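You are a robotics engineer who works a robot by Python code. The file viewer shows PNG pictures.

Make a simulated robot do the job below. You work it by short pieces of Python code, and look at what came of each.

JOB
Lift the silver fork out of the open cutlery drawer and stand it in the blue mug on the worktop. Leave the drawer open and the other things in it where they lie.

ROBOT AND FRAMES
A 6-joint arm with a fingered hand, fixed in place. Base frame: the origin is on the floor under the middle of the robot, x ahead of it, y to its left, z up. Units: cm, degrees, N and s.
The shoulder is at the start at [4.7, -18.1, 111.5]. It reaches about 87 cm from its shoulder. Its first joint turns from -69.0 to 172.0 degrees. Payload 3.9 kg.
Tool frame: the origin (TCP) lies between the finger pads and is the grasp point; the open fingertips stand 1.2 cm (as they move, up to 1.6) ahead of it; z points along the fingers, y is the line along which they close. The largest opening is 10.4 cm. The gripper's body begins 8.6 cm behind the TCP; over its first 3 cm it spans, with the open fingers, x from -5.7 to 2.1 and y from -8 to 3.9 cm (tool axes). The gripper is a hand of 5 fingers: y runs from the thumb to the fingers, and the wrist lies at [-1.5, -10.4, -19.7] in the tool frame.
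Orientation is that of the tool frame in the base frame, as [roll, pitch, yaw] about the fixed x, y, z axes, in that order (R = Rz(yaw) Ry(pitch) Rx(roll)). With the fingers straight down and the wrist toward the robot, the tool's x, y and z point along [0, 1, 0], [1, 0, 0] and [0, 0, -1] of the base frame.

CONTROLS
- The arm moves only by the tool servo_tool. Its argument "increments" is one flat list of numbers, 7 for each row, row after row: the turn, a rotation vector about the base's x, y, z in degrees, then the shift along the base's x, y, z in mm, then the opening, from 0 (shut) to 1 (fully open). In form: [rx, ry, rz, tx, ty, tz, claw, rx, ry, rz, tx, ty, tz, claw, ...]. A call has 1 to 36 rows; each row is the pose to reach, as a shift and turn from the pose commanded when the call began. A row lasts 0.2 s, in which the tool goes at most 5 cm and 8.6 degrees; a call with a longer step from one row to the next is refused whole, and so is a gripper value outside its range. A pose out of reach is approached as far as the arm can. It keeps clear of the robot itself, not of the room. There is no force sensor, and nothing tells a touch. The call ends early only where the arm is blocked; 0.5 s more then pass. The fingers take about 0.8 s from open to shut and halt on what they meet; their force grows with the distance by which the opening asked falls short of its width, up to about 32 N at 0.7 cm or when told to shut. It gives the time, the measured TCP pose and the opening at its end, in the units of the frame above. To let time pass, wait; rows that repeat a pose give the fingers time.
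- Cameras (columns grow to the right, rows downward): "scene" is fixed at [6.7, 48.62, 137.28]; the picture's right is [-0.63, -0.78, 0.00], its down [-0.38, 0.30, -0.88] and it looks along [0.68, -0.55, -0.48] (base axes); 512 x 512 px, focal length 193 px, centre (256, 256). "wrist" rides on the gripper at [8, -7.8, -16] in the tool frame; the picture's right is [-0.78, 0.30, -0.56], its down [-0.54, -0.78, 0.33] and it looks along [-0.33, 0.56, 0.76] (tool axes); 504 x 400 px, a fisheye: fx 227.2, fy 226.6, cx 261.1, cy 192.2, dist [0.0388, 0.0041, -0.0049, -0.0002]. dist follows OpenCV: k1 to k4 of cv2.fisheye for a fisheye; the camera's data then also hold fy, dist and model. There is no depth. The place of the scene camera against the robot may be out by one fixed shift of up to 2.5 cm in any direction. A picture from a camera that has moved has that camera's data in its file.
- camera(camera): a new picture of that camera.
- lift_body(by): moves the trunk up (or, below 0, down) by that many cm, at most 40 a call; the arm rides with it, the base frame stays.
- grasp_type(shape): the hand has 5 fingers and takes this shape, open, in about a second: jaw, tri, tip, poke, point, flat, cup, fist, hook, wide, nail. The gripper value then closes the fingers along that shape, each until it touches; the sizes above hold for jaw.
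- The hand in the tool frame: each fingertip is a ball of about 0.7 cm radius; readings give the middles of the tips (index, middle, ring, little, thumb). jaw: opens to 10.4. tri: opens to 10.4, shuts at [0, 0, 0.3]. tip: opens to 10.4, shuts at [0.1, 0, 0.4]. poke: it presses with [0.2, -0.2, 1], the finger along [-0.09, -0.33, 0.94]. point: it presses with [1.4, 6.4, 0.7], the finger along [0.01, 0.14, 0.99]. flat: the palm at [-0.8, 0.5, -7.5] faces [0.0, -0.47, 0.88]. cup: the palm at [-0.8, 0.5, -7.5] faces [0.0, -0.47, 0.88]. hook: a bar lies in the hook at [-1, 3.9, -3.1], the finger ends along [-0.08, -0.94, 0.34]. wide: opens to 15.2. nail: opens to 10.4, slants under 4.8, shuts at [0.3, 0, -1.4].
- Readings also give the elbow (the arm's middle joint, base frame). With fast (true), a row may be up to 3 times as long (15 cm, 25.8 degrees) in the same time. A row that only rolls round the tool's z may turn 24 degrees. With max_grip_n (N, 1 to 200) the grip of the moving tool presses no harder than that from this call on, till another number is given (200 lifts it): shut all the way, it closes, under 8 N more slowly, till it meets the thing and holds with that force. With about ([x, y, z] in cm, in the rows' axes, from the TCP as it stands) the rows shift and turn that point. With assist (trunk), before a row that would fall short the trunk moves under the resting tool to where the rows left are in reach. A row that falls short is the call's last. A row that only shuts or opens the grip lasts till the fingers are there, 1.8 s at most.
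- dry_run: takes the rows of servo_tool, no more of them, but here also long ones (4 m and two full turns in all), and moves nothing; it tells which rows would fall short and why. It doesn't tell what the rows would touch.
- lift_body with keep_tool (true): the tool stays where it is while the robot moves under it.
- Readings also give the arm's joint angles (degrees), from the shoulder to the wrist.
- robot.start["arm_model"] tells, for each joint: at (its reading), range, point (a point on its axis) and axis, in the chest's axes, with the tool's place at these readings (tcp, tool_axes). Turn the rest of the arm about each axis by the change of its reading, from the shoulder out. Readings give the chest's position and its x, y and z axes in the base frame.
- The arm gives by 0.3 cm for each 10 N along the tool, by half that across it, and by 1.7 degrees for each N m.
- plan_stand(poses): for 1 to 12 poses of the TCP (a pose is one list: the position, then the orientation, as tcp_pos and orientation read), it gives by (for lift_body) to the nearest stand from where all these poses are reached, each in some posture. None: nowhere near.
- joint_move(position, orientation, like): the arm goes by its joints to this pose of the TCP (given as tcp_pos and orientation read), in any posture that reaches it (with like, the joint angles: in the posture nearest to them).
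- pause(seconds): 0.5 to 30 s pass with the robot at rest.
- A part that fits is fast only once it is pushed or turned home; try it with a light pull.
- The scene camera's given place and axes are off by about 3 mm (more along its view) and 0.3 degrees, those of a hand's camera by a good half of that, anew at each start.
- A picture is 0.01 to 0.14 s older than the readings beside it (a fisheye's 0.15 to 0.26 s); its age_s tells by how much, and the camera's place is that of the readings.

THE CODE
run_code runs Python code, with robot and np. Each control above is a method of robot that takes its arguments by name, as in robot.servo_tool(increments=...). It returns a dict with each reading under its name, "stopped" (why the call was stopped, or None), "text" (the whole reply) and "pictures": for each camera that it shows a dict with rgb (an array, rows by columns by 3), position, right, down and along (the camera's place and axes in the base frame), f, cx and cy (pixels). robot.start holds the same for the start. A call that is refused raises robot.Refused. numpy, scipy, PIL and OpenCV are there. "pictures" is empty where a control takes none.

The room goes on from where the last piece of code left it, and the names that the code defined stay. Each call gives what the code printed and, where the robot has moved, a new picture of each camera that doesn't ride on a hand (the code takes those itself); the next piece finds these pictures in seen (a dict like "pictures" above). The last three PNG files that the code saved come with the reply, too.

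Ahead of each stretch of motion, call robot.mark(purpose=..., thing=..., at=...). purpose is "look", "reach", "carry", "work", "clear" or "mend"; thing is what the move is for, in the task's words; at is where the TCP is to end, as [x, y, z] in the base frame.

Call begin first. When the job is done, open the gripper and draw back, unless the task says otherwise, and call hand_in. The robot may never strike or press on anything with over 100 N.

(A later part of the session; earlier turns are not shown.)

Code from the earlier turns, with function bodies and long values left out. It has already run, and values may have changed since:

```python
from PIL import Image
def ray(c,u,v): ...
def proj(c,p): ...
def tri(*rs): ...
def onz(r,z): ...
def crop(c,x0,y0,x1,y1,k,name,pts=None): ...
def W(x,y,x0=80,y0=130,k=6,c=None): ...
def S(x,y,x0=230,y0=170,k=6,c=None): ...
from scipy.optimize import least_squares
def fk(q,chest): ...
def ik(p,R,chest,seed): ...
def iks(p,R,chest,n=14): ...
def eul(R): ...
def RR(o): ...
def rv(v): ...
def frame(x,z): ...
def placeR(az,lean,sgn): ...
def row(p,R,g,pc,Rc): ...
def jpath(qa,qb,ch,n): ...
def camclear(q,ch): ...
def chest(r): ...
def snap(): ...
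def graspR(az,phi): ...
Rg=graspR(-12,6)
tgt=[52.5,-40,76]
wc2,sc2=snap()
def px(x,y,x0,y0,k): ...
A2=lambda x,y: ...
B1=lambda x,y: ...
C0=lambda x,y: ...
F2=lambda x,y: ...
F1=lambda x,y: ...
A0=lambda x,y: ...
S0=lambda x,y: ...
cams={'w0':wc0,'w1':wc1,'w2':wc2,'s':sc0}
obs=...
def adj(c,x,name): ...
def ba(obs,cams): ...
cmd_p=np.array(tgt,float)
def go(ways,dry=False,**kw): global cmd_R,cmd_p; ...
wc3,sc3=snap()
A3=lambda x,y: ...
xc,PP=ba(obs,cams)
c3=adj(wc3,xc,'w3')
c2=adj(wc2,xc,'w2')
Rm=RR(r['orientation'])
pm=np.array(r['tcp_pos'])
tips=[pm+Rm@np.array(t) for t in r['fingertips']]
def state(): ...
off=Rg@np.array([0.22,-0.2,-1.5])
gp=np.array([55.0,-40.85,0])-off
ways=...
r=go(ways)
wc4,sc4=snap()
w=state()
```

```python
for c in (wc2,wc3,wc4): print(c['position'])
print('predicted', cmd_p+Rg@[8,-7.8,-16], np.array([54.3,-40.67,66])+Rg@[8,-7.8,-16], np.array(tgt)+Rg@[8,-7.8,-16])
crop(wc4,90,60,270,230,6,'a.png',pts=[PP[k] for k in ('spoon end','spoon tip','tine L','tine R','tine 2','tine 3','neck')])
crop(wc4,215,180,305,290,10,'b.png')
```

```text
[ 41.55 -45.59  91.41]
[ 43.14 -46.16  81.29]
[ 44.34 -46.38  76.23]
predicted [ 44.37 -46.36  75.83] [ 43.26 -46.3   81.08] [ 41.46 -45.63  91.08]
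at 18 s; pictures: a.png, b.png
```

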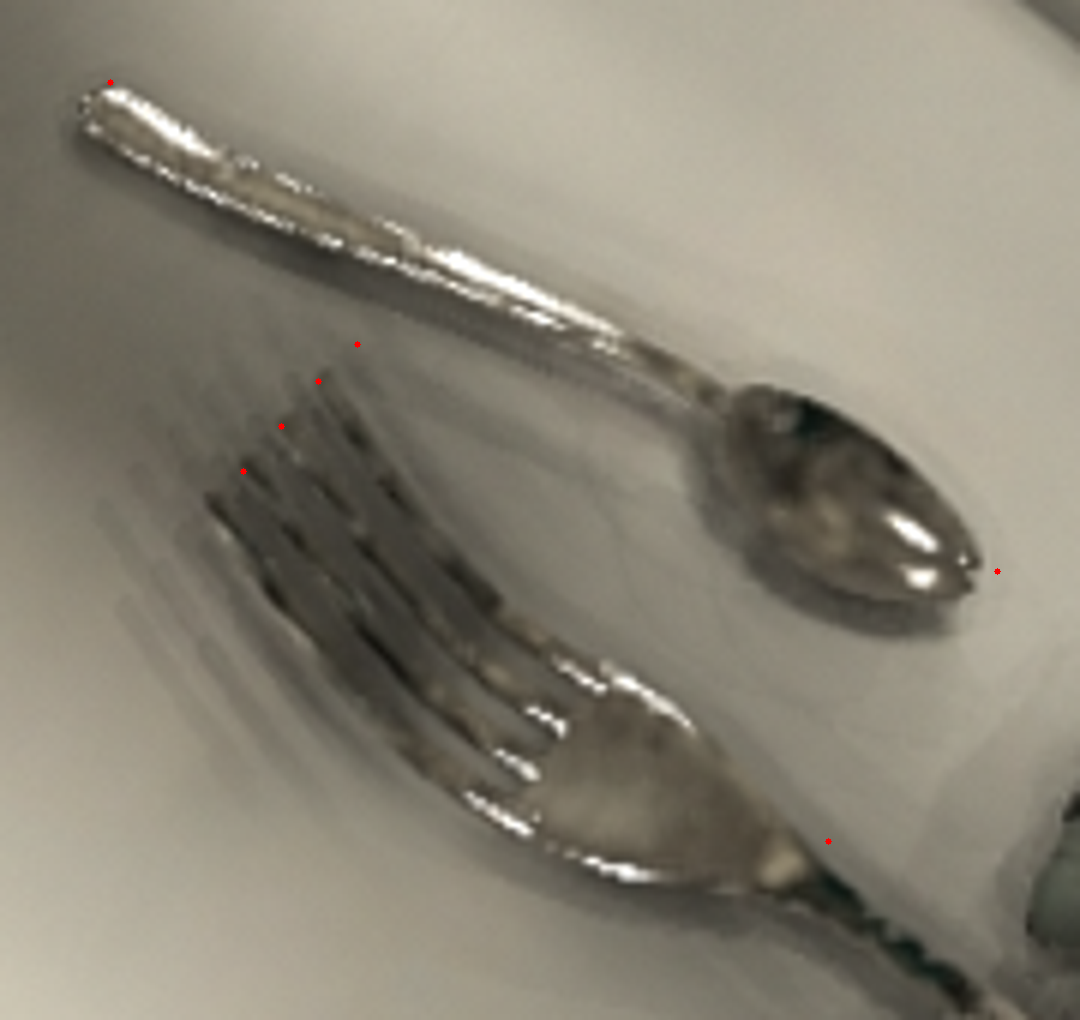

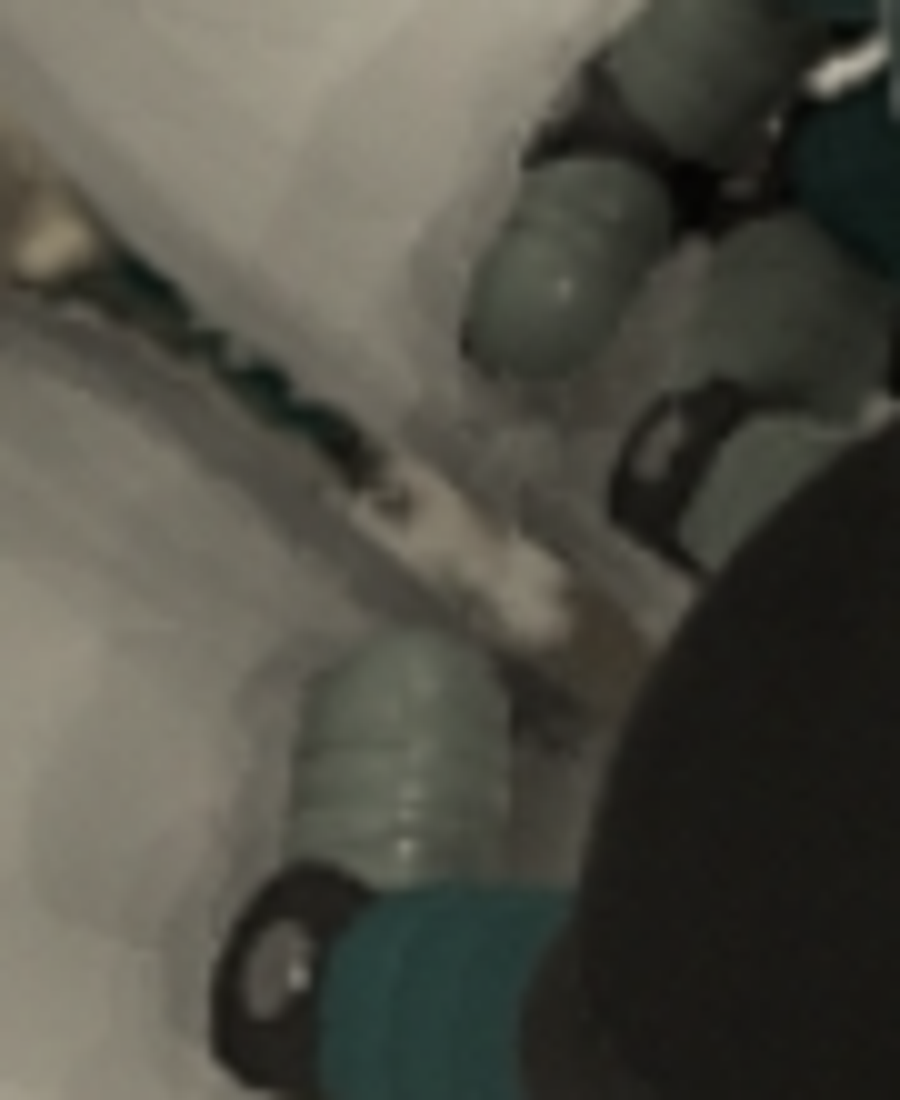

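```python
A4=lambda x,y:px(x,y,90,60,6)
cams['w4']=wc4
obs['spoon end']['w4']=A4(85,98); obs['spoon tip']['w4']=A4(978,577)
obs['tine L']['w4']=A4(326,370); obs['tine R']['w4']=A4(207,495); obs['tine 3']['w4']=A4(245,457); obs['neck']['w4']=A4(805,872)
def ba2(obs,cams,show=True):
    ks=list(obs); X0=np.concatenate([tri(*[ray(cams[c],*u) for c,u in obs[k].items()])[0] for k in ks])
    ws=[n for n in cams if n!='s']; n0=12+6*len(ws)
    def mk(x):
        cs={}
        for n,c in cams.items():
            y=x[:12].copy()
            if n!='s': j=12+6*ws.index(n); y[:6]+=x[j:j+6]
            cs[n]=adj(c,y,n)
        return cs
    def f(x):
        cs=mk(x)
        res=[x[0:3]/.2,x[3:6]/.2,x[6:9]/1.5,x[9:12]/.3,x[12:n0]/np.tile([.05]*3+[.1]*3,len(ws))]
        for i,k in enumerate(ks):
            for c,u in obs[k].items(): res.append((proj(cs[c],x[n0+3*i:n0+3+3*i])-u)/.5)
        return np.concatenate(res)
    s=least_squares(f,np.r_[np.zeros(n0),X0],loss='soft_l1')
    sd=np.sqrt(np.diag(np.linalg.inv(s.jac.T@s.jac)))
    print('cam',s.x[:12],'rms',np.sqrt(np.mean(s.fun**2)))
    if show:
        for i,k in enumerate(ks): print(k,s.x[n0+3*i:n0+3+3*i],sd[n0+3*i:n0+3+3*i])
    return s.x[:12],{k:s.x[n0+3*i:n0+3+3*i] for i,k in enumerate(ks)},mk(s.x)
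xc,PP,CS=ba2(obs,cams)
Rm=RR(r['orientation']);pm=np.array(r['tcp_pos'])
tips=[pm+Rm@np.array(t) for t in r['fingertips']]; print(tips[0],tips[4])
print(proj(CS['w4'],tips[0]),px(545,305,215,180,10),proj(CS['w4'],tips[4]),px(410,725,215,180,10))
```

```text
cam [ 0.11 -0.09  0.09 -0.09  0.06 -0.04 -1.43 -0.65 -0.9  -0.19  0.04  0.18] rms 0.563666754976774
spoon end [ 38.88 -34.12  61.68] [0.15 0.17 0.29]
spoon bowl [ 50.66 -34.41  62.41] [0.16 0.18 0.33]
spoon tip [ 53.03 -34.36  62.22] [0.18 0.19 0.33]
tine L [ 43.69 -37.36  63.5 ] [0.14 0.17 0.32]
tine R [ 43.26 -39.42  63.65] [0.14 0.16 0.33]
neck [ 51.18 -39.9   62.53] [0.18 0.17 0.36]
fork end [ 62.53 -42.36  61.63] [0.35 0.26 0.6 ]
blue end [ 61.49 -21.12  63.05] [0.2  0.23 0.31]
front L top [ 31.63 -14.2   72.24] [0.17 0.19 0.28]
floor corner [ 33.73 -18.39  61.66] [0.21 0.44 0.45]
upper handle R [ 61.8  -48.64  79.64] [0.29 0.18 0.3 ]
worktop corner [ 61.64 -12.    90.82] [0.22 0.22 0.27]
blue rim [ 86.47 -30.57 100.18] [0.56 0.24 0.43]
white rim [ 73.   -39.7  100.43] [0.46 0.23 0.43]
tine 2 [ 43.51 -38.14  63.76] [0.15 0.22 0.5 ]
tine 3 [ 43.38 -38.6   63.24] [0.14 0.18 0.35]
upper handle L [ 61.49 -28.64  79.74] [0.2  0.19 0.25]
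[ 55.37 -38.86  62.31] [ 54.64 -42.73  62.42]
[266.75 211.66] [269. 210.] [253.96 254.34] [255.5 252. ]
at 18 s; pictures: none, as the robot has not moved
```

```python
r=go([([gp[0],gp[1],60.35],Rg,.24)]); print(r['text'])
wc5,sc5=snap(); print(wc5['position'])
crop(wc5,215,180,305,290,10,'b.png')
```

```text
t: 18.3
tcp_pos: [55.46, -40.73, 60.85]
orientation: [-180.0, 5.9, 167.8]
grip_width: 2.68
shape: nail
fingertips: [[0.16, 1.93, -1.62], [-0.91, -0.34, -4.74], [-2.57, -0.71, -5.5], [-3.59, -0.84, -6.23], [0.19, -2.1, -1.59]]
joint angles: [47.2, 31.6, 0.0, 55.3, 62.7, -92.1, -95.0]
elbow: [25.09, -35.35, 84.84]
joints allow a turn about the tool's z of: [240.0, -20.0]
trunk travel left (down, up): [-17.5, 28.2]
chest position: [2.57, -0.3, 106.82]
chest axes: [[0.9786, 0.0006, -0.2056], [0.0, 1.0, 0.0026], [0.2056, -0.0025, 0.9786]]
[ 44.4  -46.4   76.15]
at 18 s; pictures: scene, b.png
```

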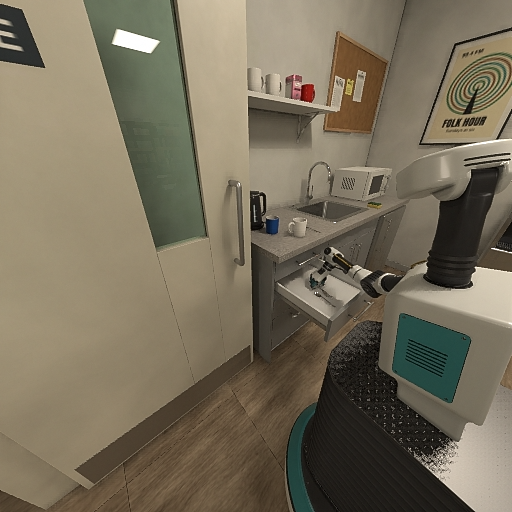

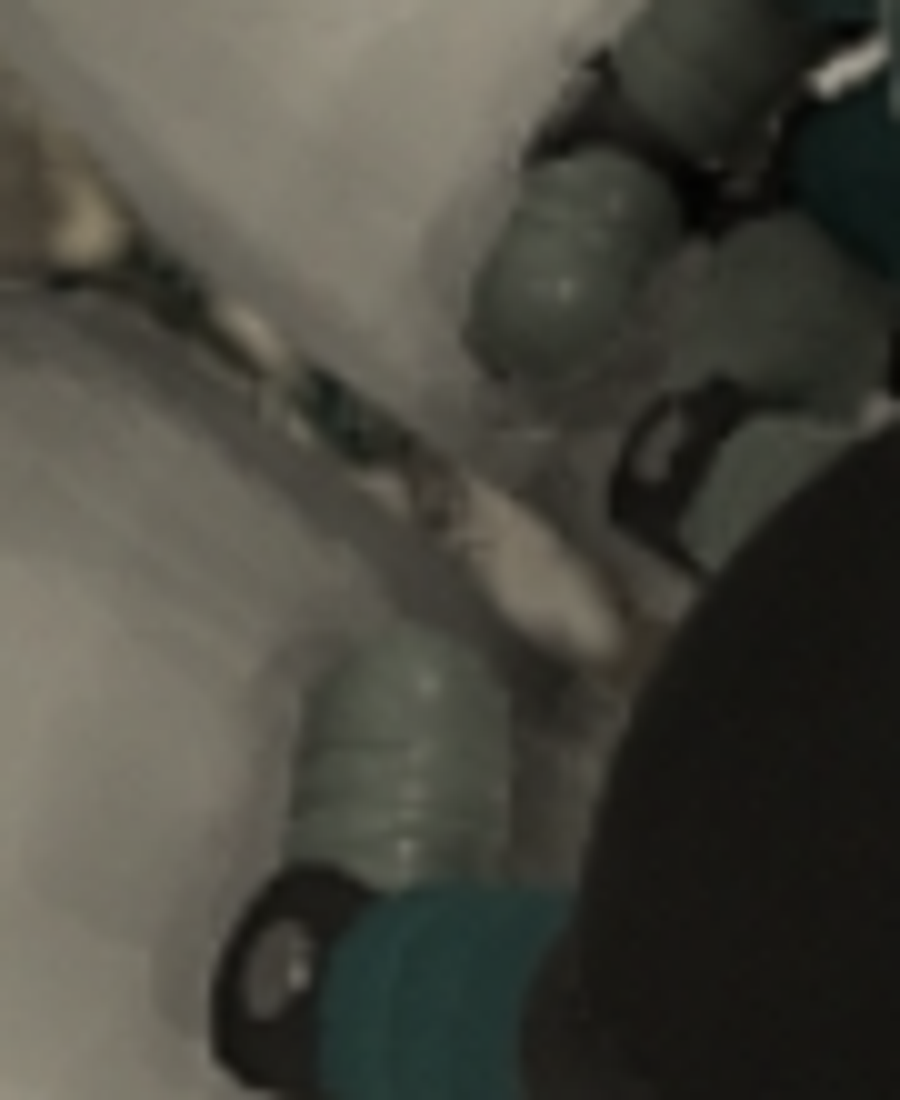

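```python
r=go([([gp[0],gp[1],60.45],Rg,0)],max_grip_n=5); print(r['text'])
wc6,sc6=snap()
crop(wc6,140,120,340,320,6,'a.png')
```

```text
t: 19.1
tcp_pos: [55.63, -40.53, 60.95]
orientation: [179.7, 5.9, 167.8]
grip_width: 1.72
shape: nail
fingertips: [[0.27, 1.39, -1.48], [-0.91, -0.34, -4.74], [-2.57, -0.71, -5.5], [-3.59, -0.84, -6.23], [0.16, -1.49, -1.54]]
joint angles: [47.5, 31.5, 0.0, 55.0, 62.8, -92.2, -95.1]
elbow: [25.48, -35.23, 85.2]
joints allow a turn about the tool's z of: [240.0, -20.0]
trunk travel left (down, up): [-17.5, 28.2]
chest position: [2.58, -0.28, 106.8]
chest axes: [[0.9786, 0.0007, -0.2059], [-0.0002, 1.0, 0.0025], [0.2059, -0.0024, 0.9786]]
at 19 s; pictures: scene, a.png
```

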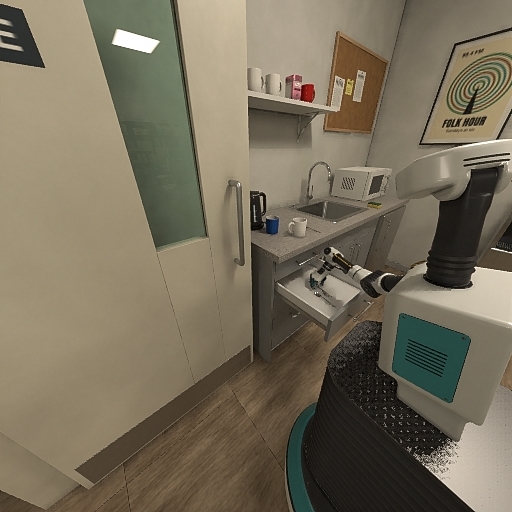

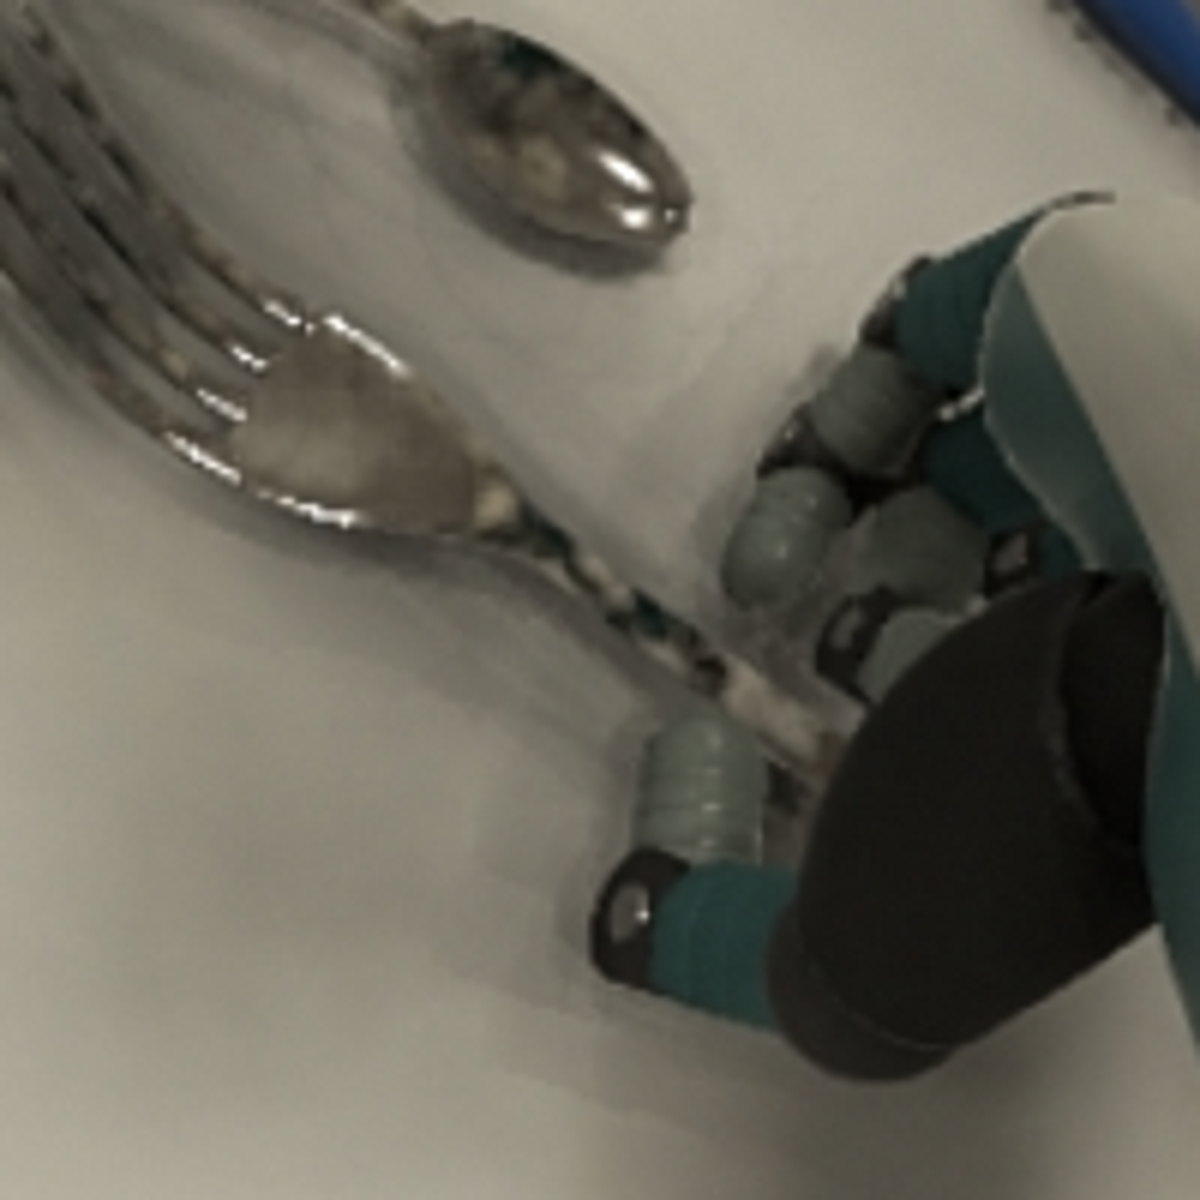

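```python
r=go([([gp[0],gp[1],60.72],Rg,0)]*3,max_grip_n=5); print(r['text'])
wc6,sc6=snap()
crop(wc6,140,120,340,320,6,'a.png')
```

```text
t: 20.2
tcp_pos: [55.49, -40.69, 60.73]
orientation: [179.8, 5.9, 168.0]
grip_width: 0.83
shape: nail
fingertips: [[0.37, 0.54, -1.59], [-0.89, -0.44, -4.94], [-2.51, -0.63, -5.71], [-3.58, -0.78, -6.42], [0.09, -1.58, -1.6]]
joint angles: [47.1, 31.7, 0.0, 55.6, 63.0, -92.3, -94.8]
elbow: [25.01, -35.19, 85.14]
joints allow a turn about the tool's z of: [240.0, -20.0]
trunk travel left (down, up): [-17.5, 28.2]
chest position: [2.74, -0.37, 106.8]
chest axes: [[0.9784, 0.0006, -0.2067], [0.0001, 1.0, 0.0031], [0.2067, -0.003, 0.9784]]
at 20 s; pictures: scene, a.png
```

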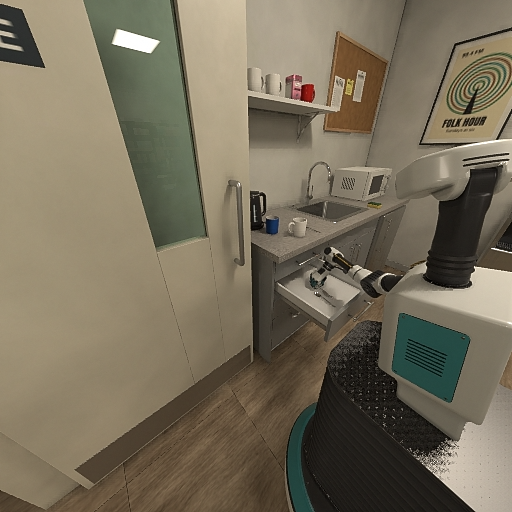

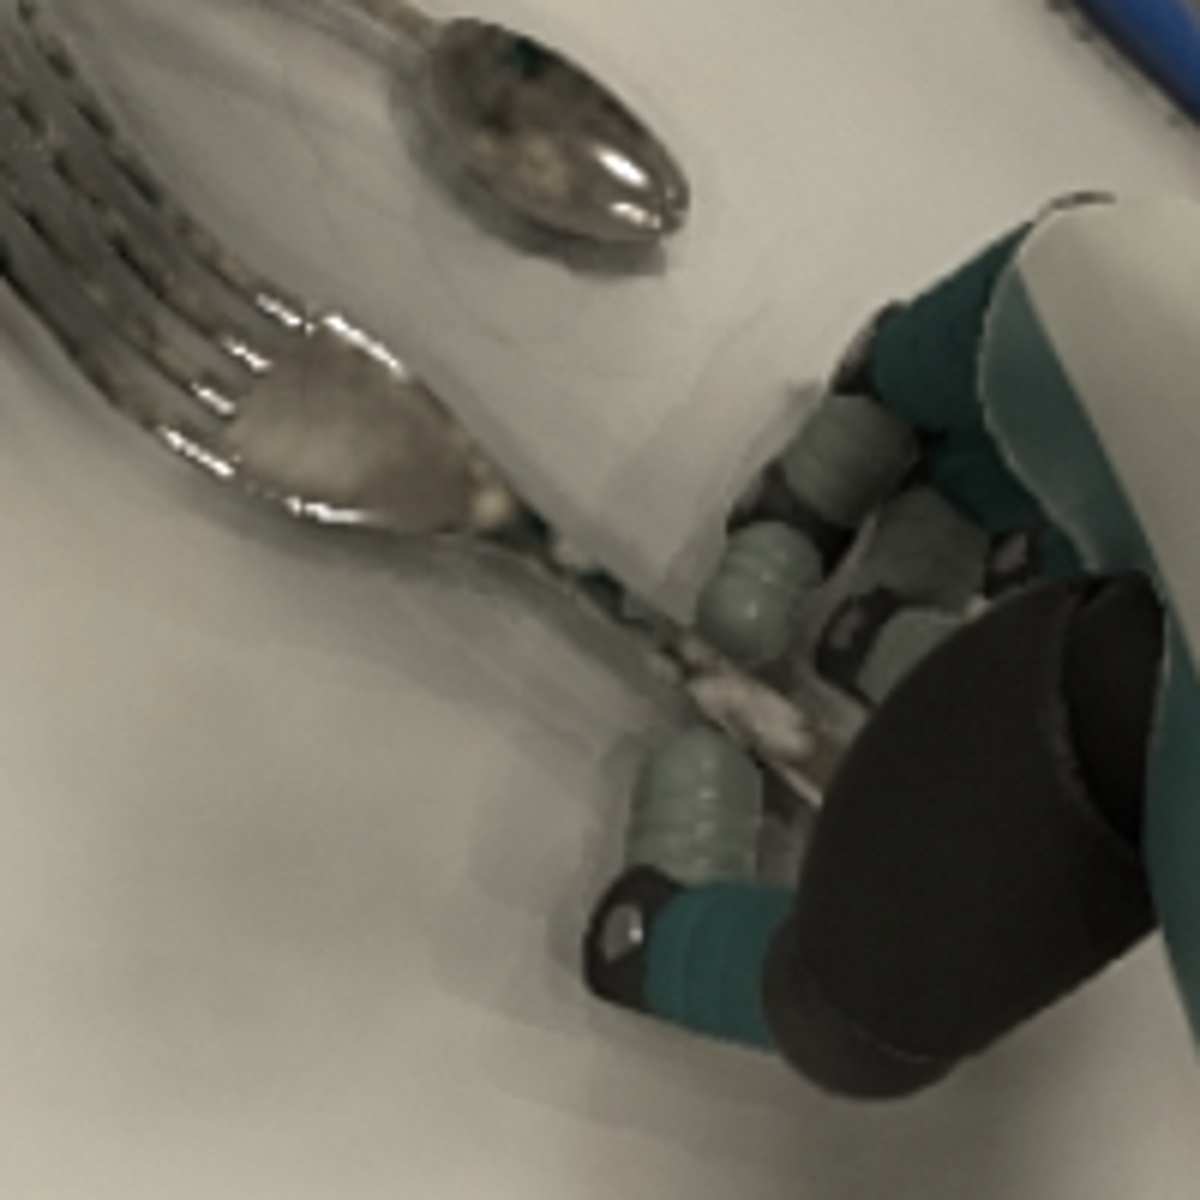

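```python
robot.mark(purpose='carry',thing='silver fork',at=[85,-29,104])
r=go([([gp[0],gp[1],60.72+.8*i],Rg,0) for i in range(1,6)]); print(r['text'])
wc7,sc7=snap()
crop(wc7,100,90,340,320,5,'a.png')
crop(sc7,280,225,390,325,10,'s.png')
```

```text
t: 21.9
tcp_pos: [55.47, -40.85, 64.65]
orientation: [179.9, 5.9, 168.0]
grip_width: 0.48
shape: nail
fingertips: [[0.39, 0.45, -1.39], [-0.8, -0.29, -5.43], [-2.48, -0.6, -6.16], [-3.59, -0.71, -6.62], [0.18, -1.5, -1.53]]
joint angles: [45.9, 34.0, 0.0, 63.8, 65.6, -95.9, -88.6]
elbow: [24.35, -36.6, 85.06]
joints allow a turn about the tool's z of: [250.0, -30.0]
trunk travel left (down, up): [-17.5, 28.2]
chest position: [2.77, -0.42, 106.81]
chest axes: [[0.9783, 0.0007, -0.207], [0.0, 1.0, 0.0035], [0.207, -0.0035, 0.9783]]
at 22 s; pictures: scene, a.png, s.png
```

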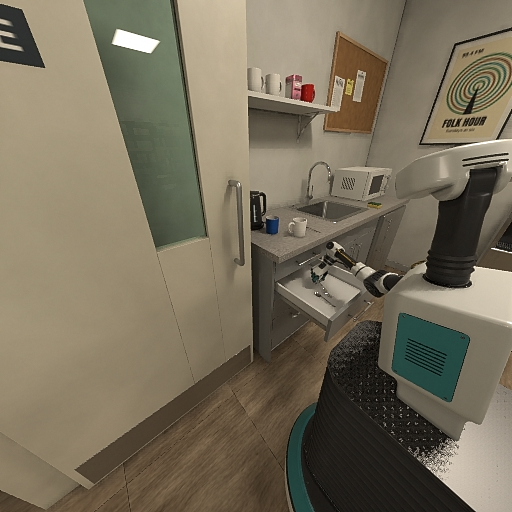

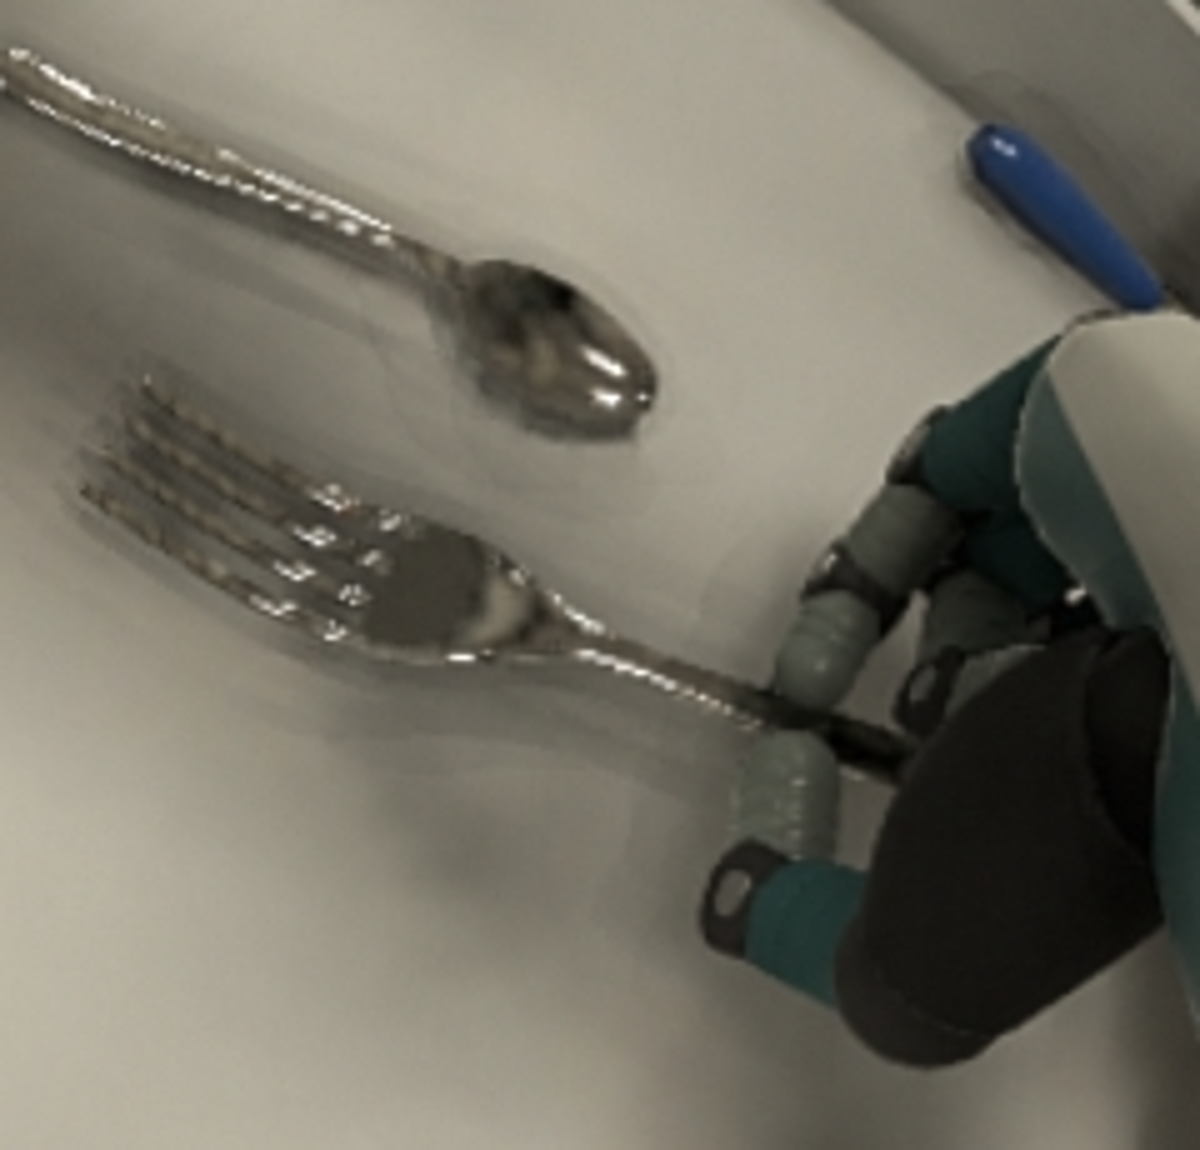

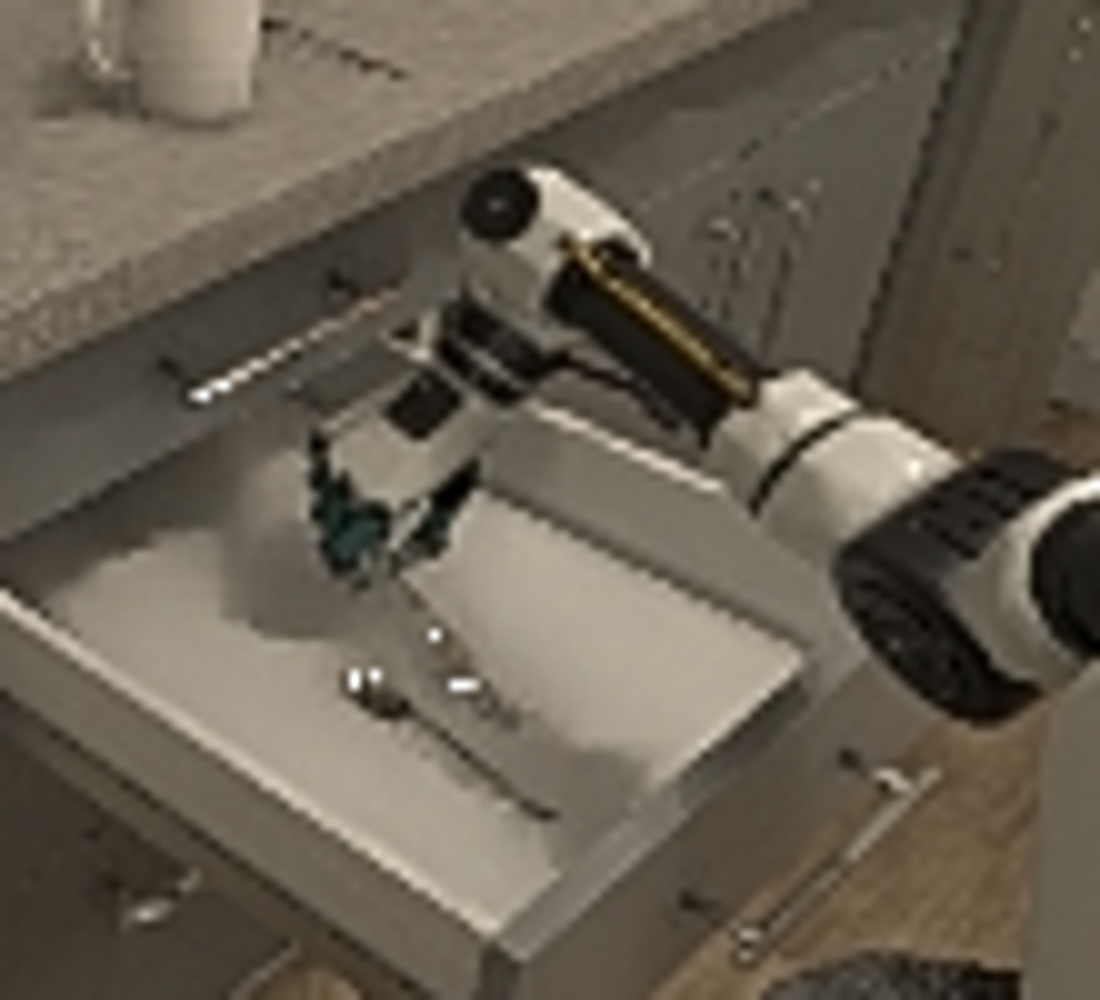

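```python
fdv=np.array([np.cos(np.radians(-12)),np.sin(np.radians(-12)),0])
base=np.array([gp[0],gp[1],64.72])
ways=[(base+[0,0,dz]-fdv*b,Rg,0) for dz,b in ((.8,.35),(1.7,.8),(2.7,1.4),(3.7,2.1),(4.8,2.8),(6,3.4),(7.2,3.8),(8.3,4.1),(9,4.2))]
print(go(ways,dry=True)['text'])
r=go(ways); print(r['text'])
wc8,sc8=snap()
crop(wc8,100,90,340,320,5,'a.png')
crop(sc8,280,225,390,325,10,'s.png')
```

```text
every row is in reach
fingertips at the last pose, as now bent (base frame): [[50.9, -39.3, 75.1], [51.5, -40.2, 79.2], [53.0, -40.8, 80.1], [54.0, -41.1, 80.8], [50.6, -41.3, 75.2]]
t: 24.1
tcp_pos: [51.45, -39.83, 73.72]
orientation: [179.9, 5.9, 168.0]
grip_width: 0.11
shape: nail
fingertips: [[0.4, 0.37, -1.36], [-0.8, -0.29, -5.43], [-2.41, -0.61, -6.08], [-3.59, -0.71, -6.62], [0.21, -1.35, -1.48]]
joint angles: [36.4, 46.5, 0.0, 89.2, 81.5, -98.1, -70.3]
elbow: [18.64, -42.15, 86.27]
joints allow a turn about the tool's z of: [180.0, -20.0]
trunk travel left (down, up): [-17.5, 28.2]
chest position: [2.65, -0.39, 106.82]
chest axes: [[0.9784, 0.0008, -0.2066], [0.0, 1.0, 0.0037], [0.2066, -0.0037, 0.9784]]
at 24 s; pictures: scene, a.png, s.png
```

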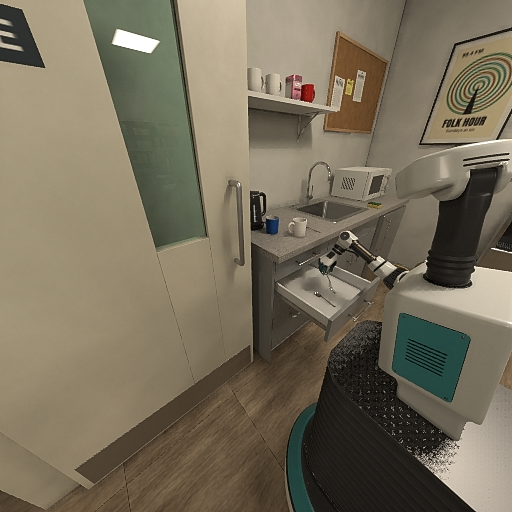

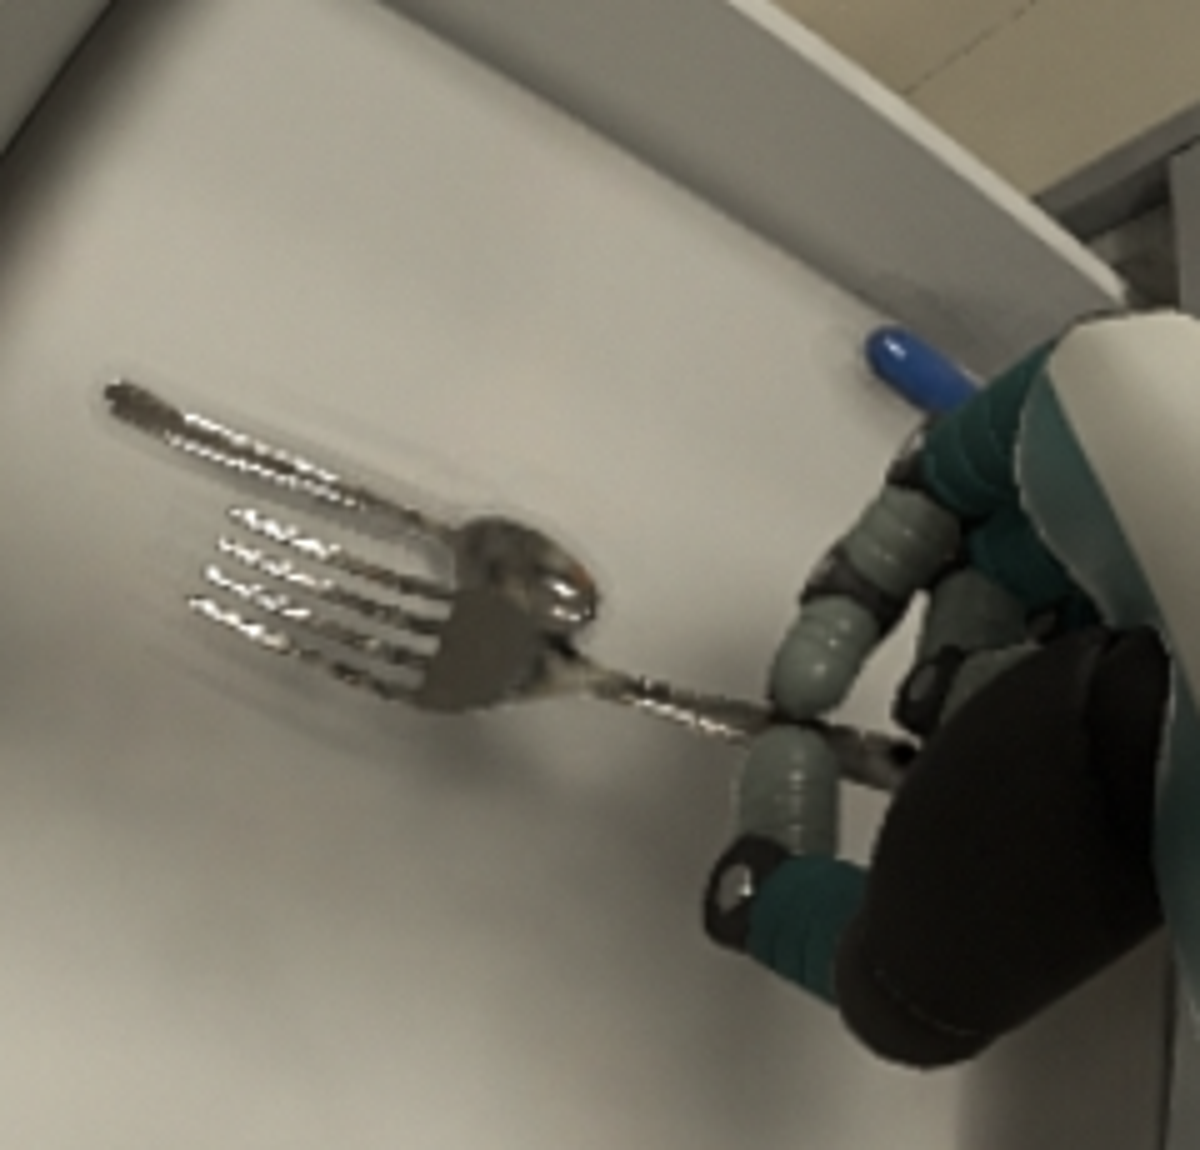

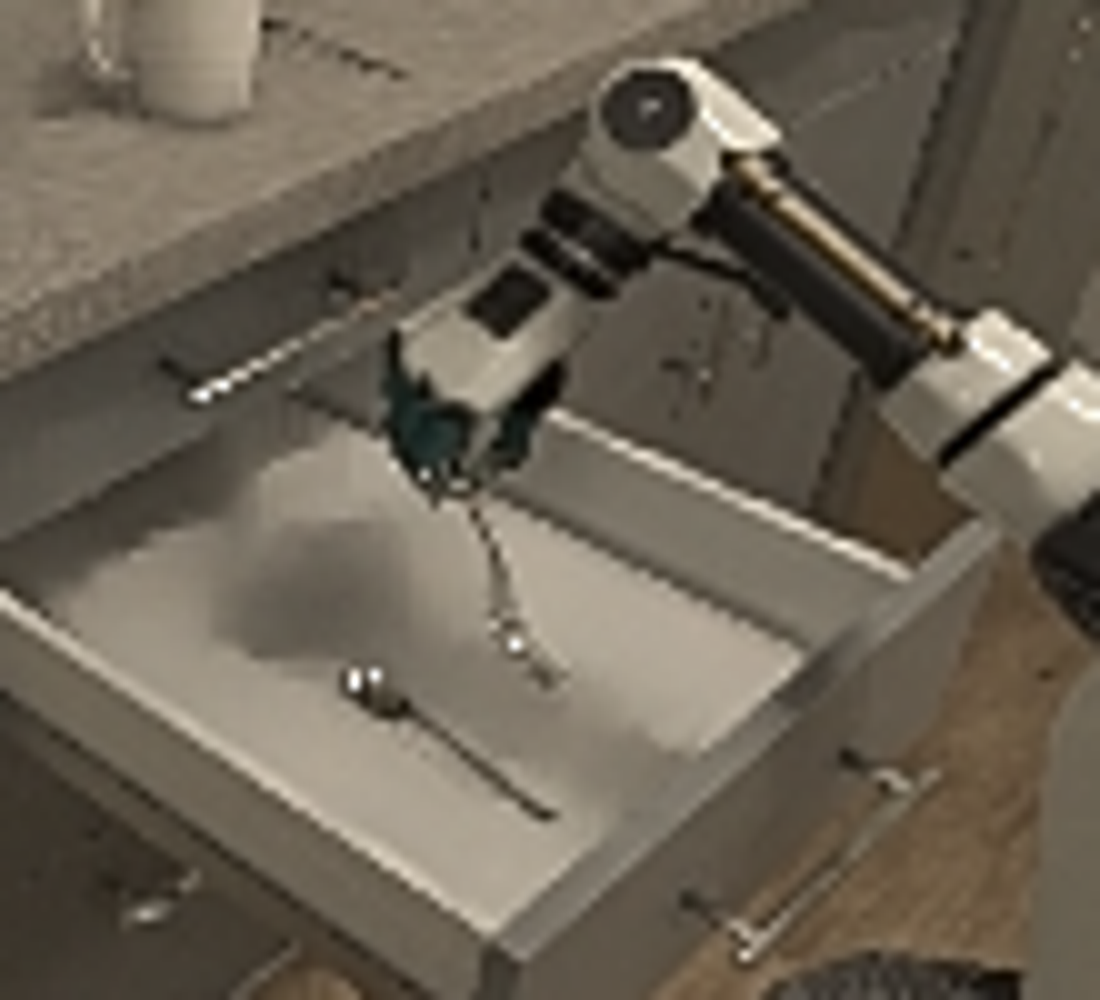

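```python
wc8b,sc8b=snap()
def cr(c,x0,y0,x1,y1,k,gam=.75):
    a=np.array(Image.fromarray(c['rgb'][y0:y1,x0:x1]).resize(((x1-x0)*k,(y1-y0)*k),Image.LANCZOS))/255.
    return (np.clip(a*1.3,0,1)**gam*255).astype(np.uint8)
Image.fromarray(np.vstack([np.hstack([cr(wc6,225,200,295,265,9),cr(wc7,225,200,295,265,9)]),np.hstack([cr(wc8,225,200,295,265,9),cr(wc8b,225,200,295,265,9)])])).save('a.png')
c8=adj(wc8,xc,'w'); s8=adj(sc8,xc,'s')
Rm=RR(r['orientation']);pm=np.array(r['tcp_pos'])
T=lambda p:(Rm.T@(np.array(p)-pm)).round(2)
A8=lambda x,y:px(x,y,100,90,5); S8=lambda x,y:px(x,y,280,225,10)
for k,(a,b) in {'tines':((208,555),(556,688)),'head':((470,640),(512,640)),'neck':((590,680),(497,570))}.items():
    p,e=tri(ray(c8,*A8(*a)),ray(s8,*S8(*b))); print(k,p,e,T(p))
```

```text
tines [ 42.32 -38.39  66.32] [0.11, 0.11] [ 9.94 -0.5   6.41]
head [ 46.56 -38.73  67.84] [1.19, 1.19] [5.59 0.05 5.33]
neck [ 48.24 -39.57  71.07] [0.76, 0.76] [ 3.45 -0.42  2.31]
at 24 s; pictures: a.png
```

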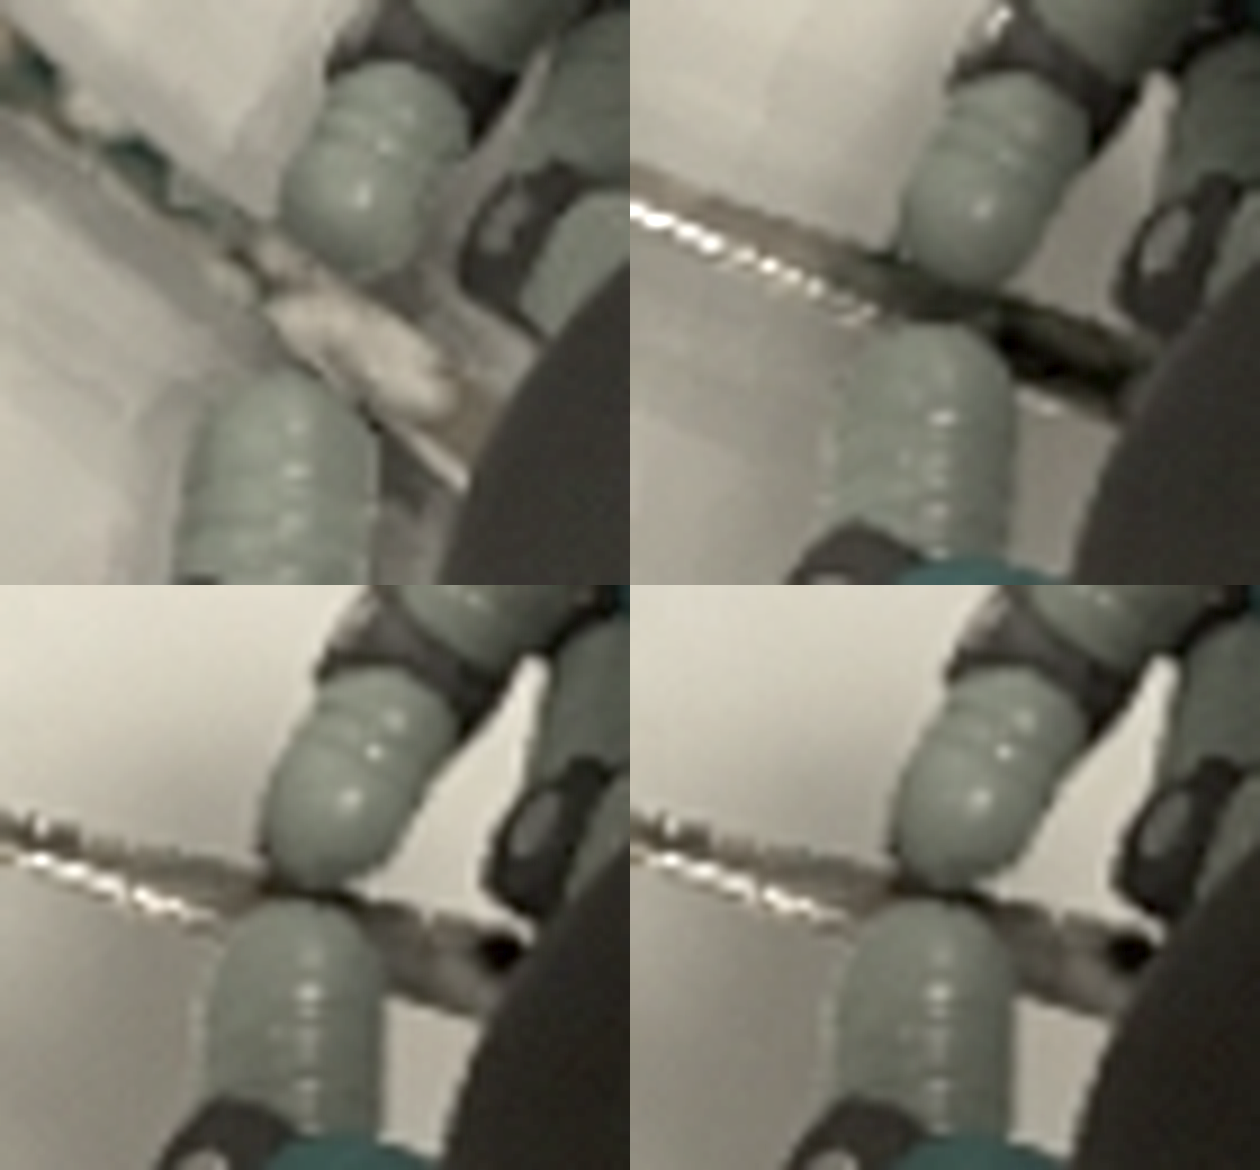

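```python
c0=CS['w0']
for nm,pts in {'blue':[(238,420),(275,399),(330,420),(361,470),(345,499),(300,497),(255,462)],'white':[(281,660),(320,614),(375,635),(414,700),(395,742),(340,740),(295,700)]}.items():
    Q=np.array([onz(ray(c0,*px(x,y,190,10,6)),100.2) for x,y in pts])[:,:2]
    s=least_squares(lambda c:np.linalg.norm(Q-c[:2],axis=1)-c[2],[*Q.mean(0),4]); print(nm,s.x,s.fun)
print('kettle base',[onz(ray(c0,*px(x,y,190,10,6)),91.5) for x,y in ((172,370),(215,430),(390,475))],'knob',tri(ray(c0,*px(463,137,190,10,6)),ray(CS['w1'],*F1(551,45))), 'handle top',tri(ray(c0,*px(575,295,190,10,6)),ray(CS['s'],*S0(200,148))))
print('white handle',tri(ray(c0,*px(225,625,190,10,6)),ray(CS['s'],*px(485,275,255,205,14))))
o,d=ray(c8,225+310/9-.5,200+(915-585)/9-.5); ot=T(o); dt=Rm.T@d; print('handle at pinch',ot+dt*(-.5-ot[1])/dt[1])
ch=chest(r); qc=np.array(r['joint angles'])
G=np.array([.3,-.5,-.9]); TIN=np.array([9.94,-.5,6.41])
for az in (-25,-35,-42):
  for lam in (22,28,34):
    R=placeR(az,lam,-1); tip=np.array([86.3,-30.5,101.8]); p=tip-R@TIN
    q,e=ik(p,R,ch,[96,1,0,48,-1,-59,-77])
    g=p+R@G; p2=np.array([86,-30.3,113.8])-R@G; q2,e2=ik(p2,R,ch,q)
    print(az,lam,'G',g,round(e,2),q.round(0),'| if it hangs plumb',round(e2,2),q2.round(0))
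```

```text
blue [ 86.84 -30.5    4.03] [ 0.05 -0.13  0.14 -0.04 -0.08  0.09 -0.04]
white [ 73.29 -39.73   4.06] [-0.11  0.05  0.05 -0.08 -0.01  0.11 -0.  ]
kettle base [array([ 97.67, -20.17,  91.5 ]), array([ 95.08, -25.08,  91.5 ]), array([103.33, -36.24,  91.5 ])] knob (array([106.1 , -25.73, 113.41]), [0.12, 0.12]) handle top (array([103.26, -37.38, 110.69]), [0.33, 0.33])
white handle (array([ 74.11, -32.9 ,  98.29]), [0.72, 0.72])
handle at pinch [ 0.13 -0.5  -1.06]
-25 22 G [ 83.43 -29.16 113.48] 0.0 [ 94.   8.   0.  52.  23. -65. -92.] | if it hangs plumb 0.0 [105.   8.   0.  30.  26. -55. -99.]
-25 28 G [ 84.55 -29.68 113.74] 0.0 [106.   8.   0.  31.  24. -61. -94.] | if it hangs plumb 0.7 [113.   8.   0.  16.  26. -53. -99.]
-25 34 G [ 85.69 -30.22 113.88] 1.64 [114.   8.   0.  15.  25. -56. -95.] | if it hangs plumb 1.85 [114.   8.   0.  15.  25. -56. -95.]
-35 22 G [ 83.71 -28.68 113.48] 0.0 [ 94.   3.   0.  51.   8. -60. -82.] | if it hangs plumb 0.0 [102.   4.   0.  33.  10. -51. -85.]
-35 28 G [ 84.72 -29.39 113.74] 0.0 [104.   4.   0.  34.  10. -58. -82.] | if it hangs plumb 0.25 [113.   5.   0.  13.  12. -47. -85.]
-35 34 G [ 85.75 -30.12 113.88] 1.18 [114.   5.   0.  13.  13. -51. -83.] | if it hangs plumb 1.37 [114.   5.   0.  13.  13. -51. -83.]
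-42 22 G [ 83.95 -28.38 113.48] 0.0 [ 95.   0.   0.  47.  -3. -57. -74.] | if it hangs plumb 0.0 [103.   2.   0.  30.  -1. -48. -75.]
-42 28 G [ 84.87 -29.21 113.74] 0.0 [104.   2.   0.  30.   0. -54. -72.] | if it hangs plumb 0.26 [113.   3.   0.  11.   1. -44. -74.]
-42 34 G [ 85.8  -30.05 113.88] 1.15 [114.   3.   0.  11.   3. -48. -72.] | if it hangs plumb 1.3 [114.   3.   0.  12.   4. -48. -73.]
at 24 s; pictures: none, as the robot has not moved
```

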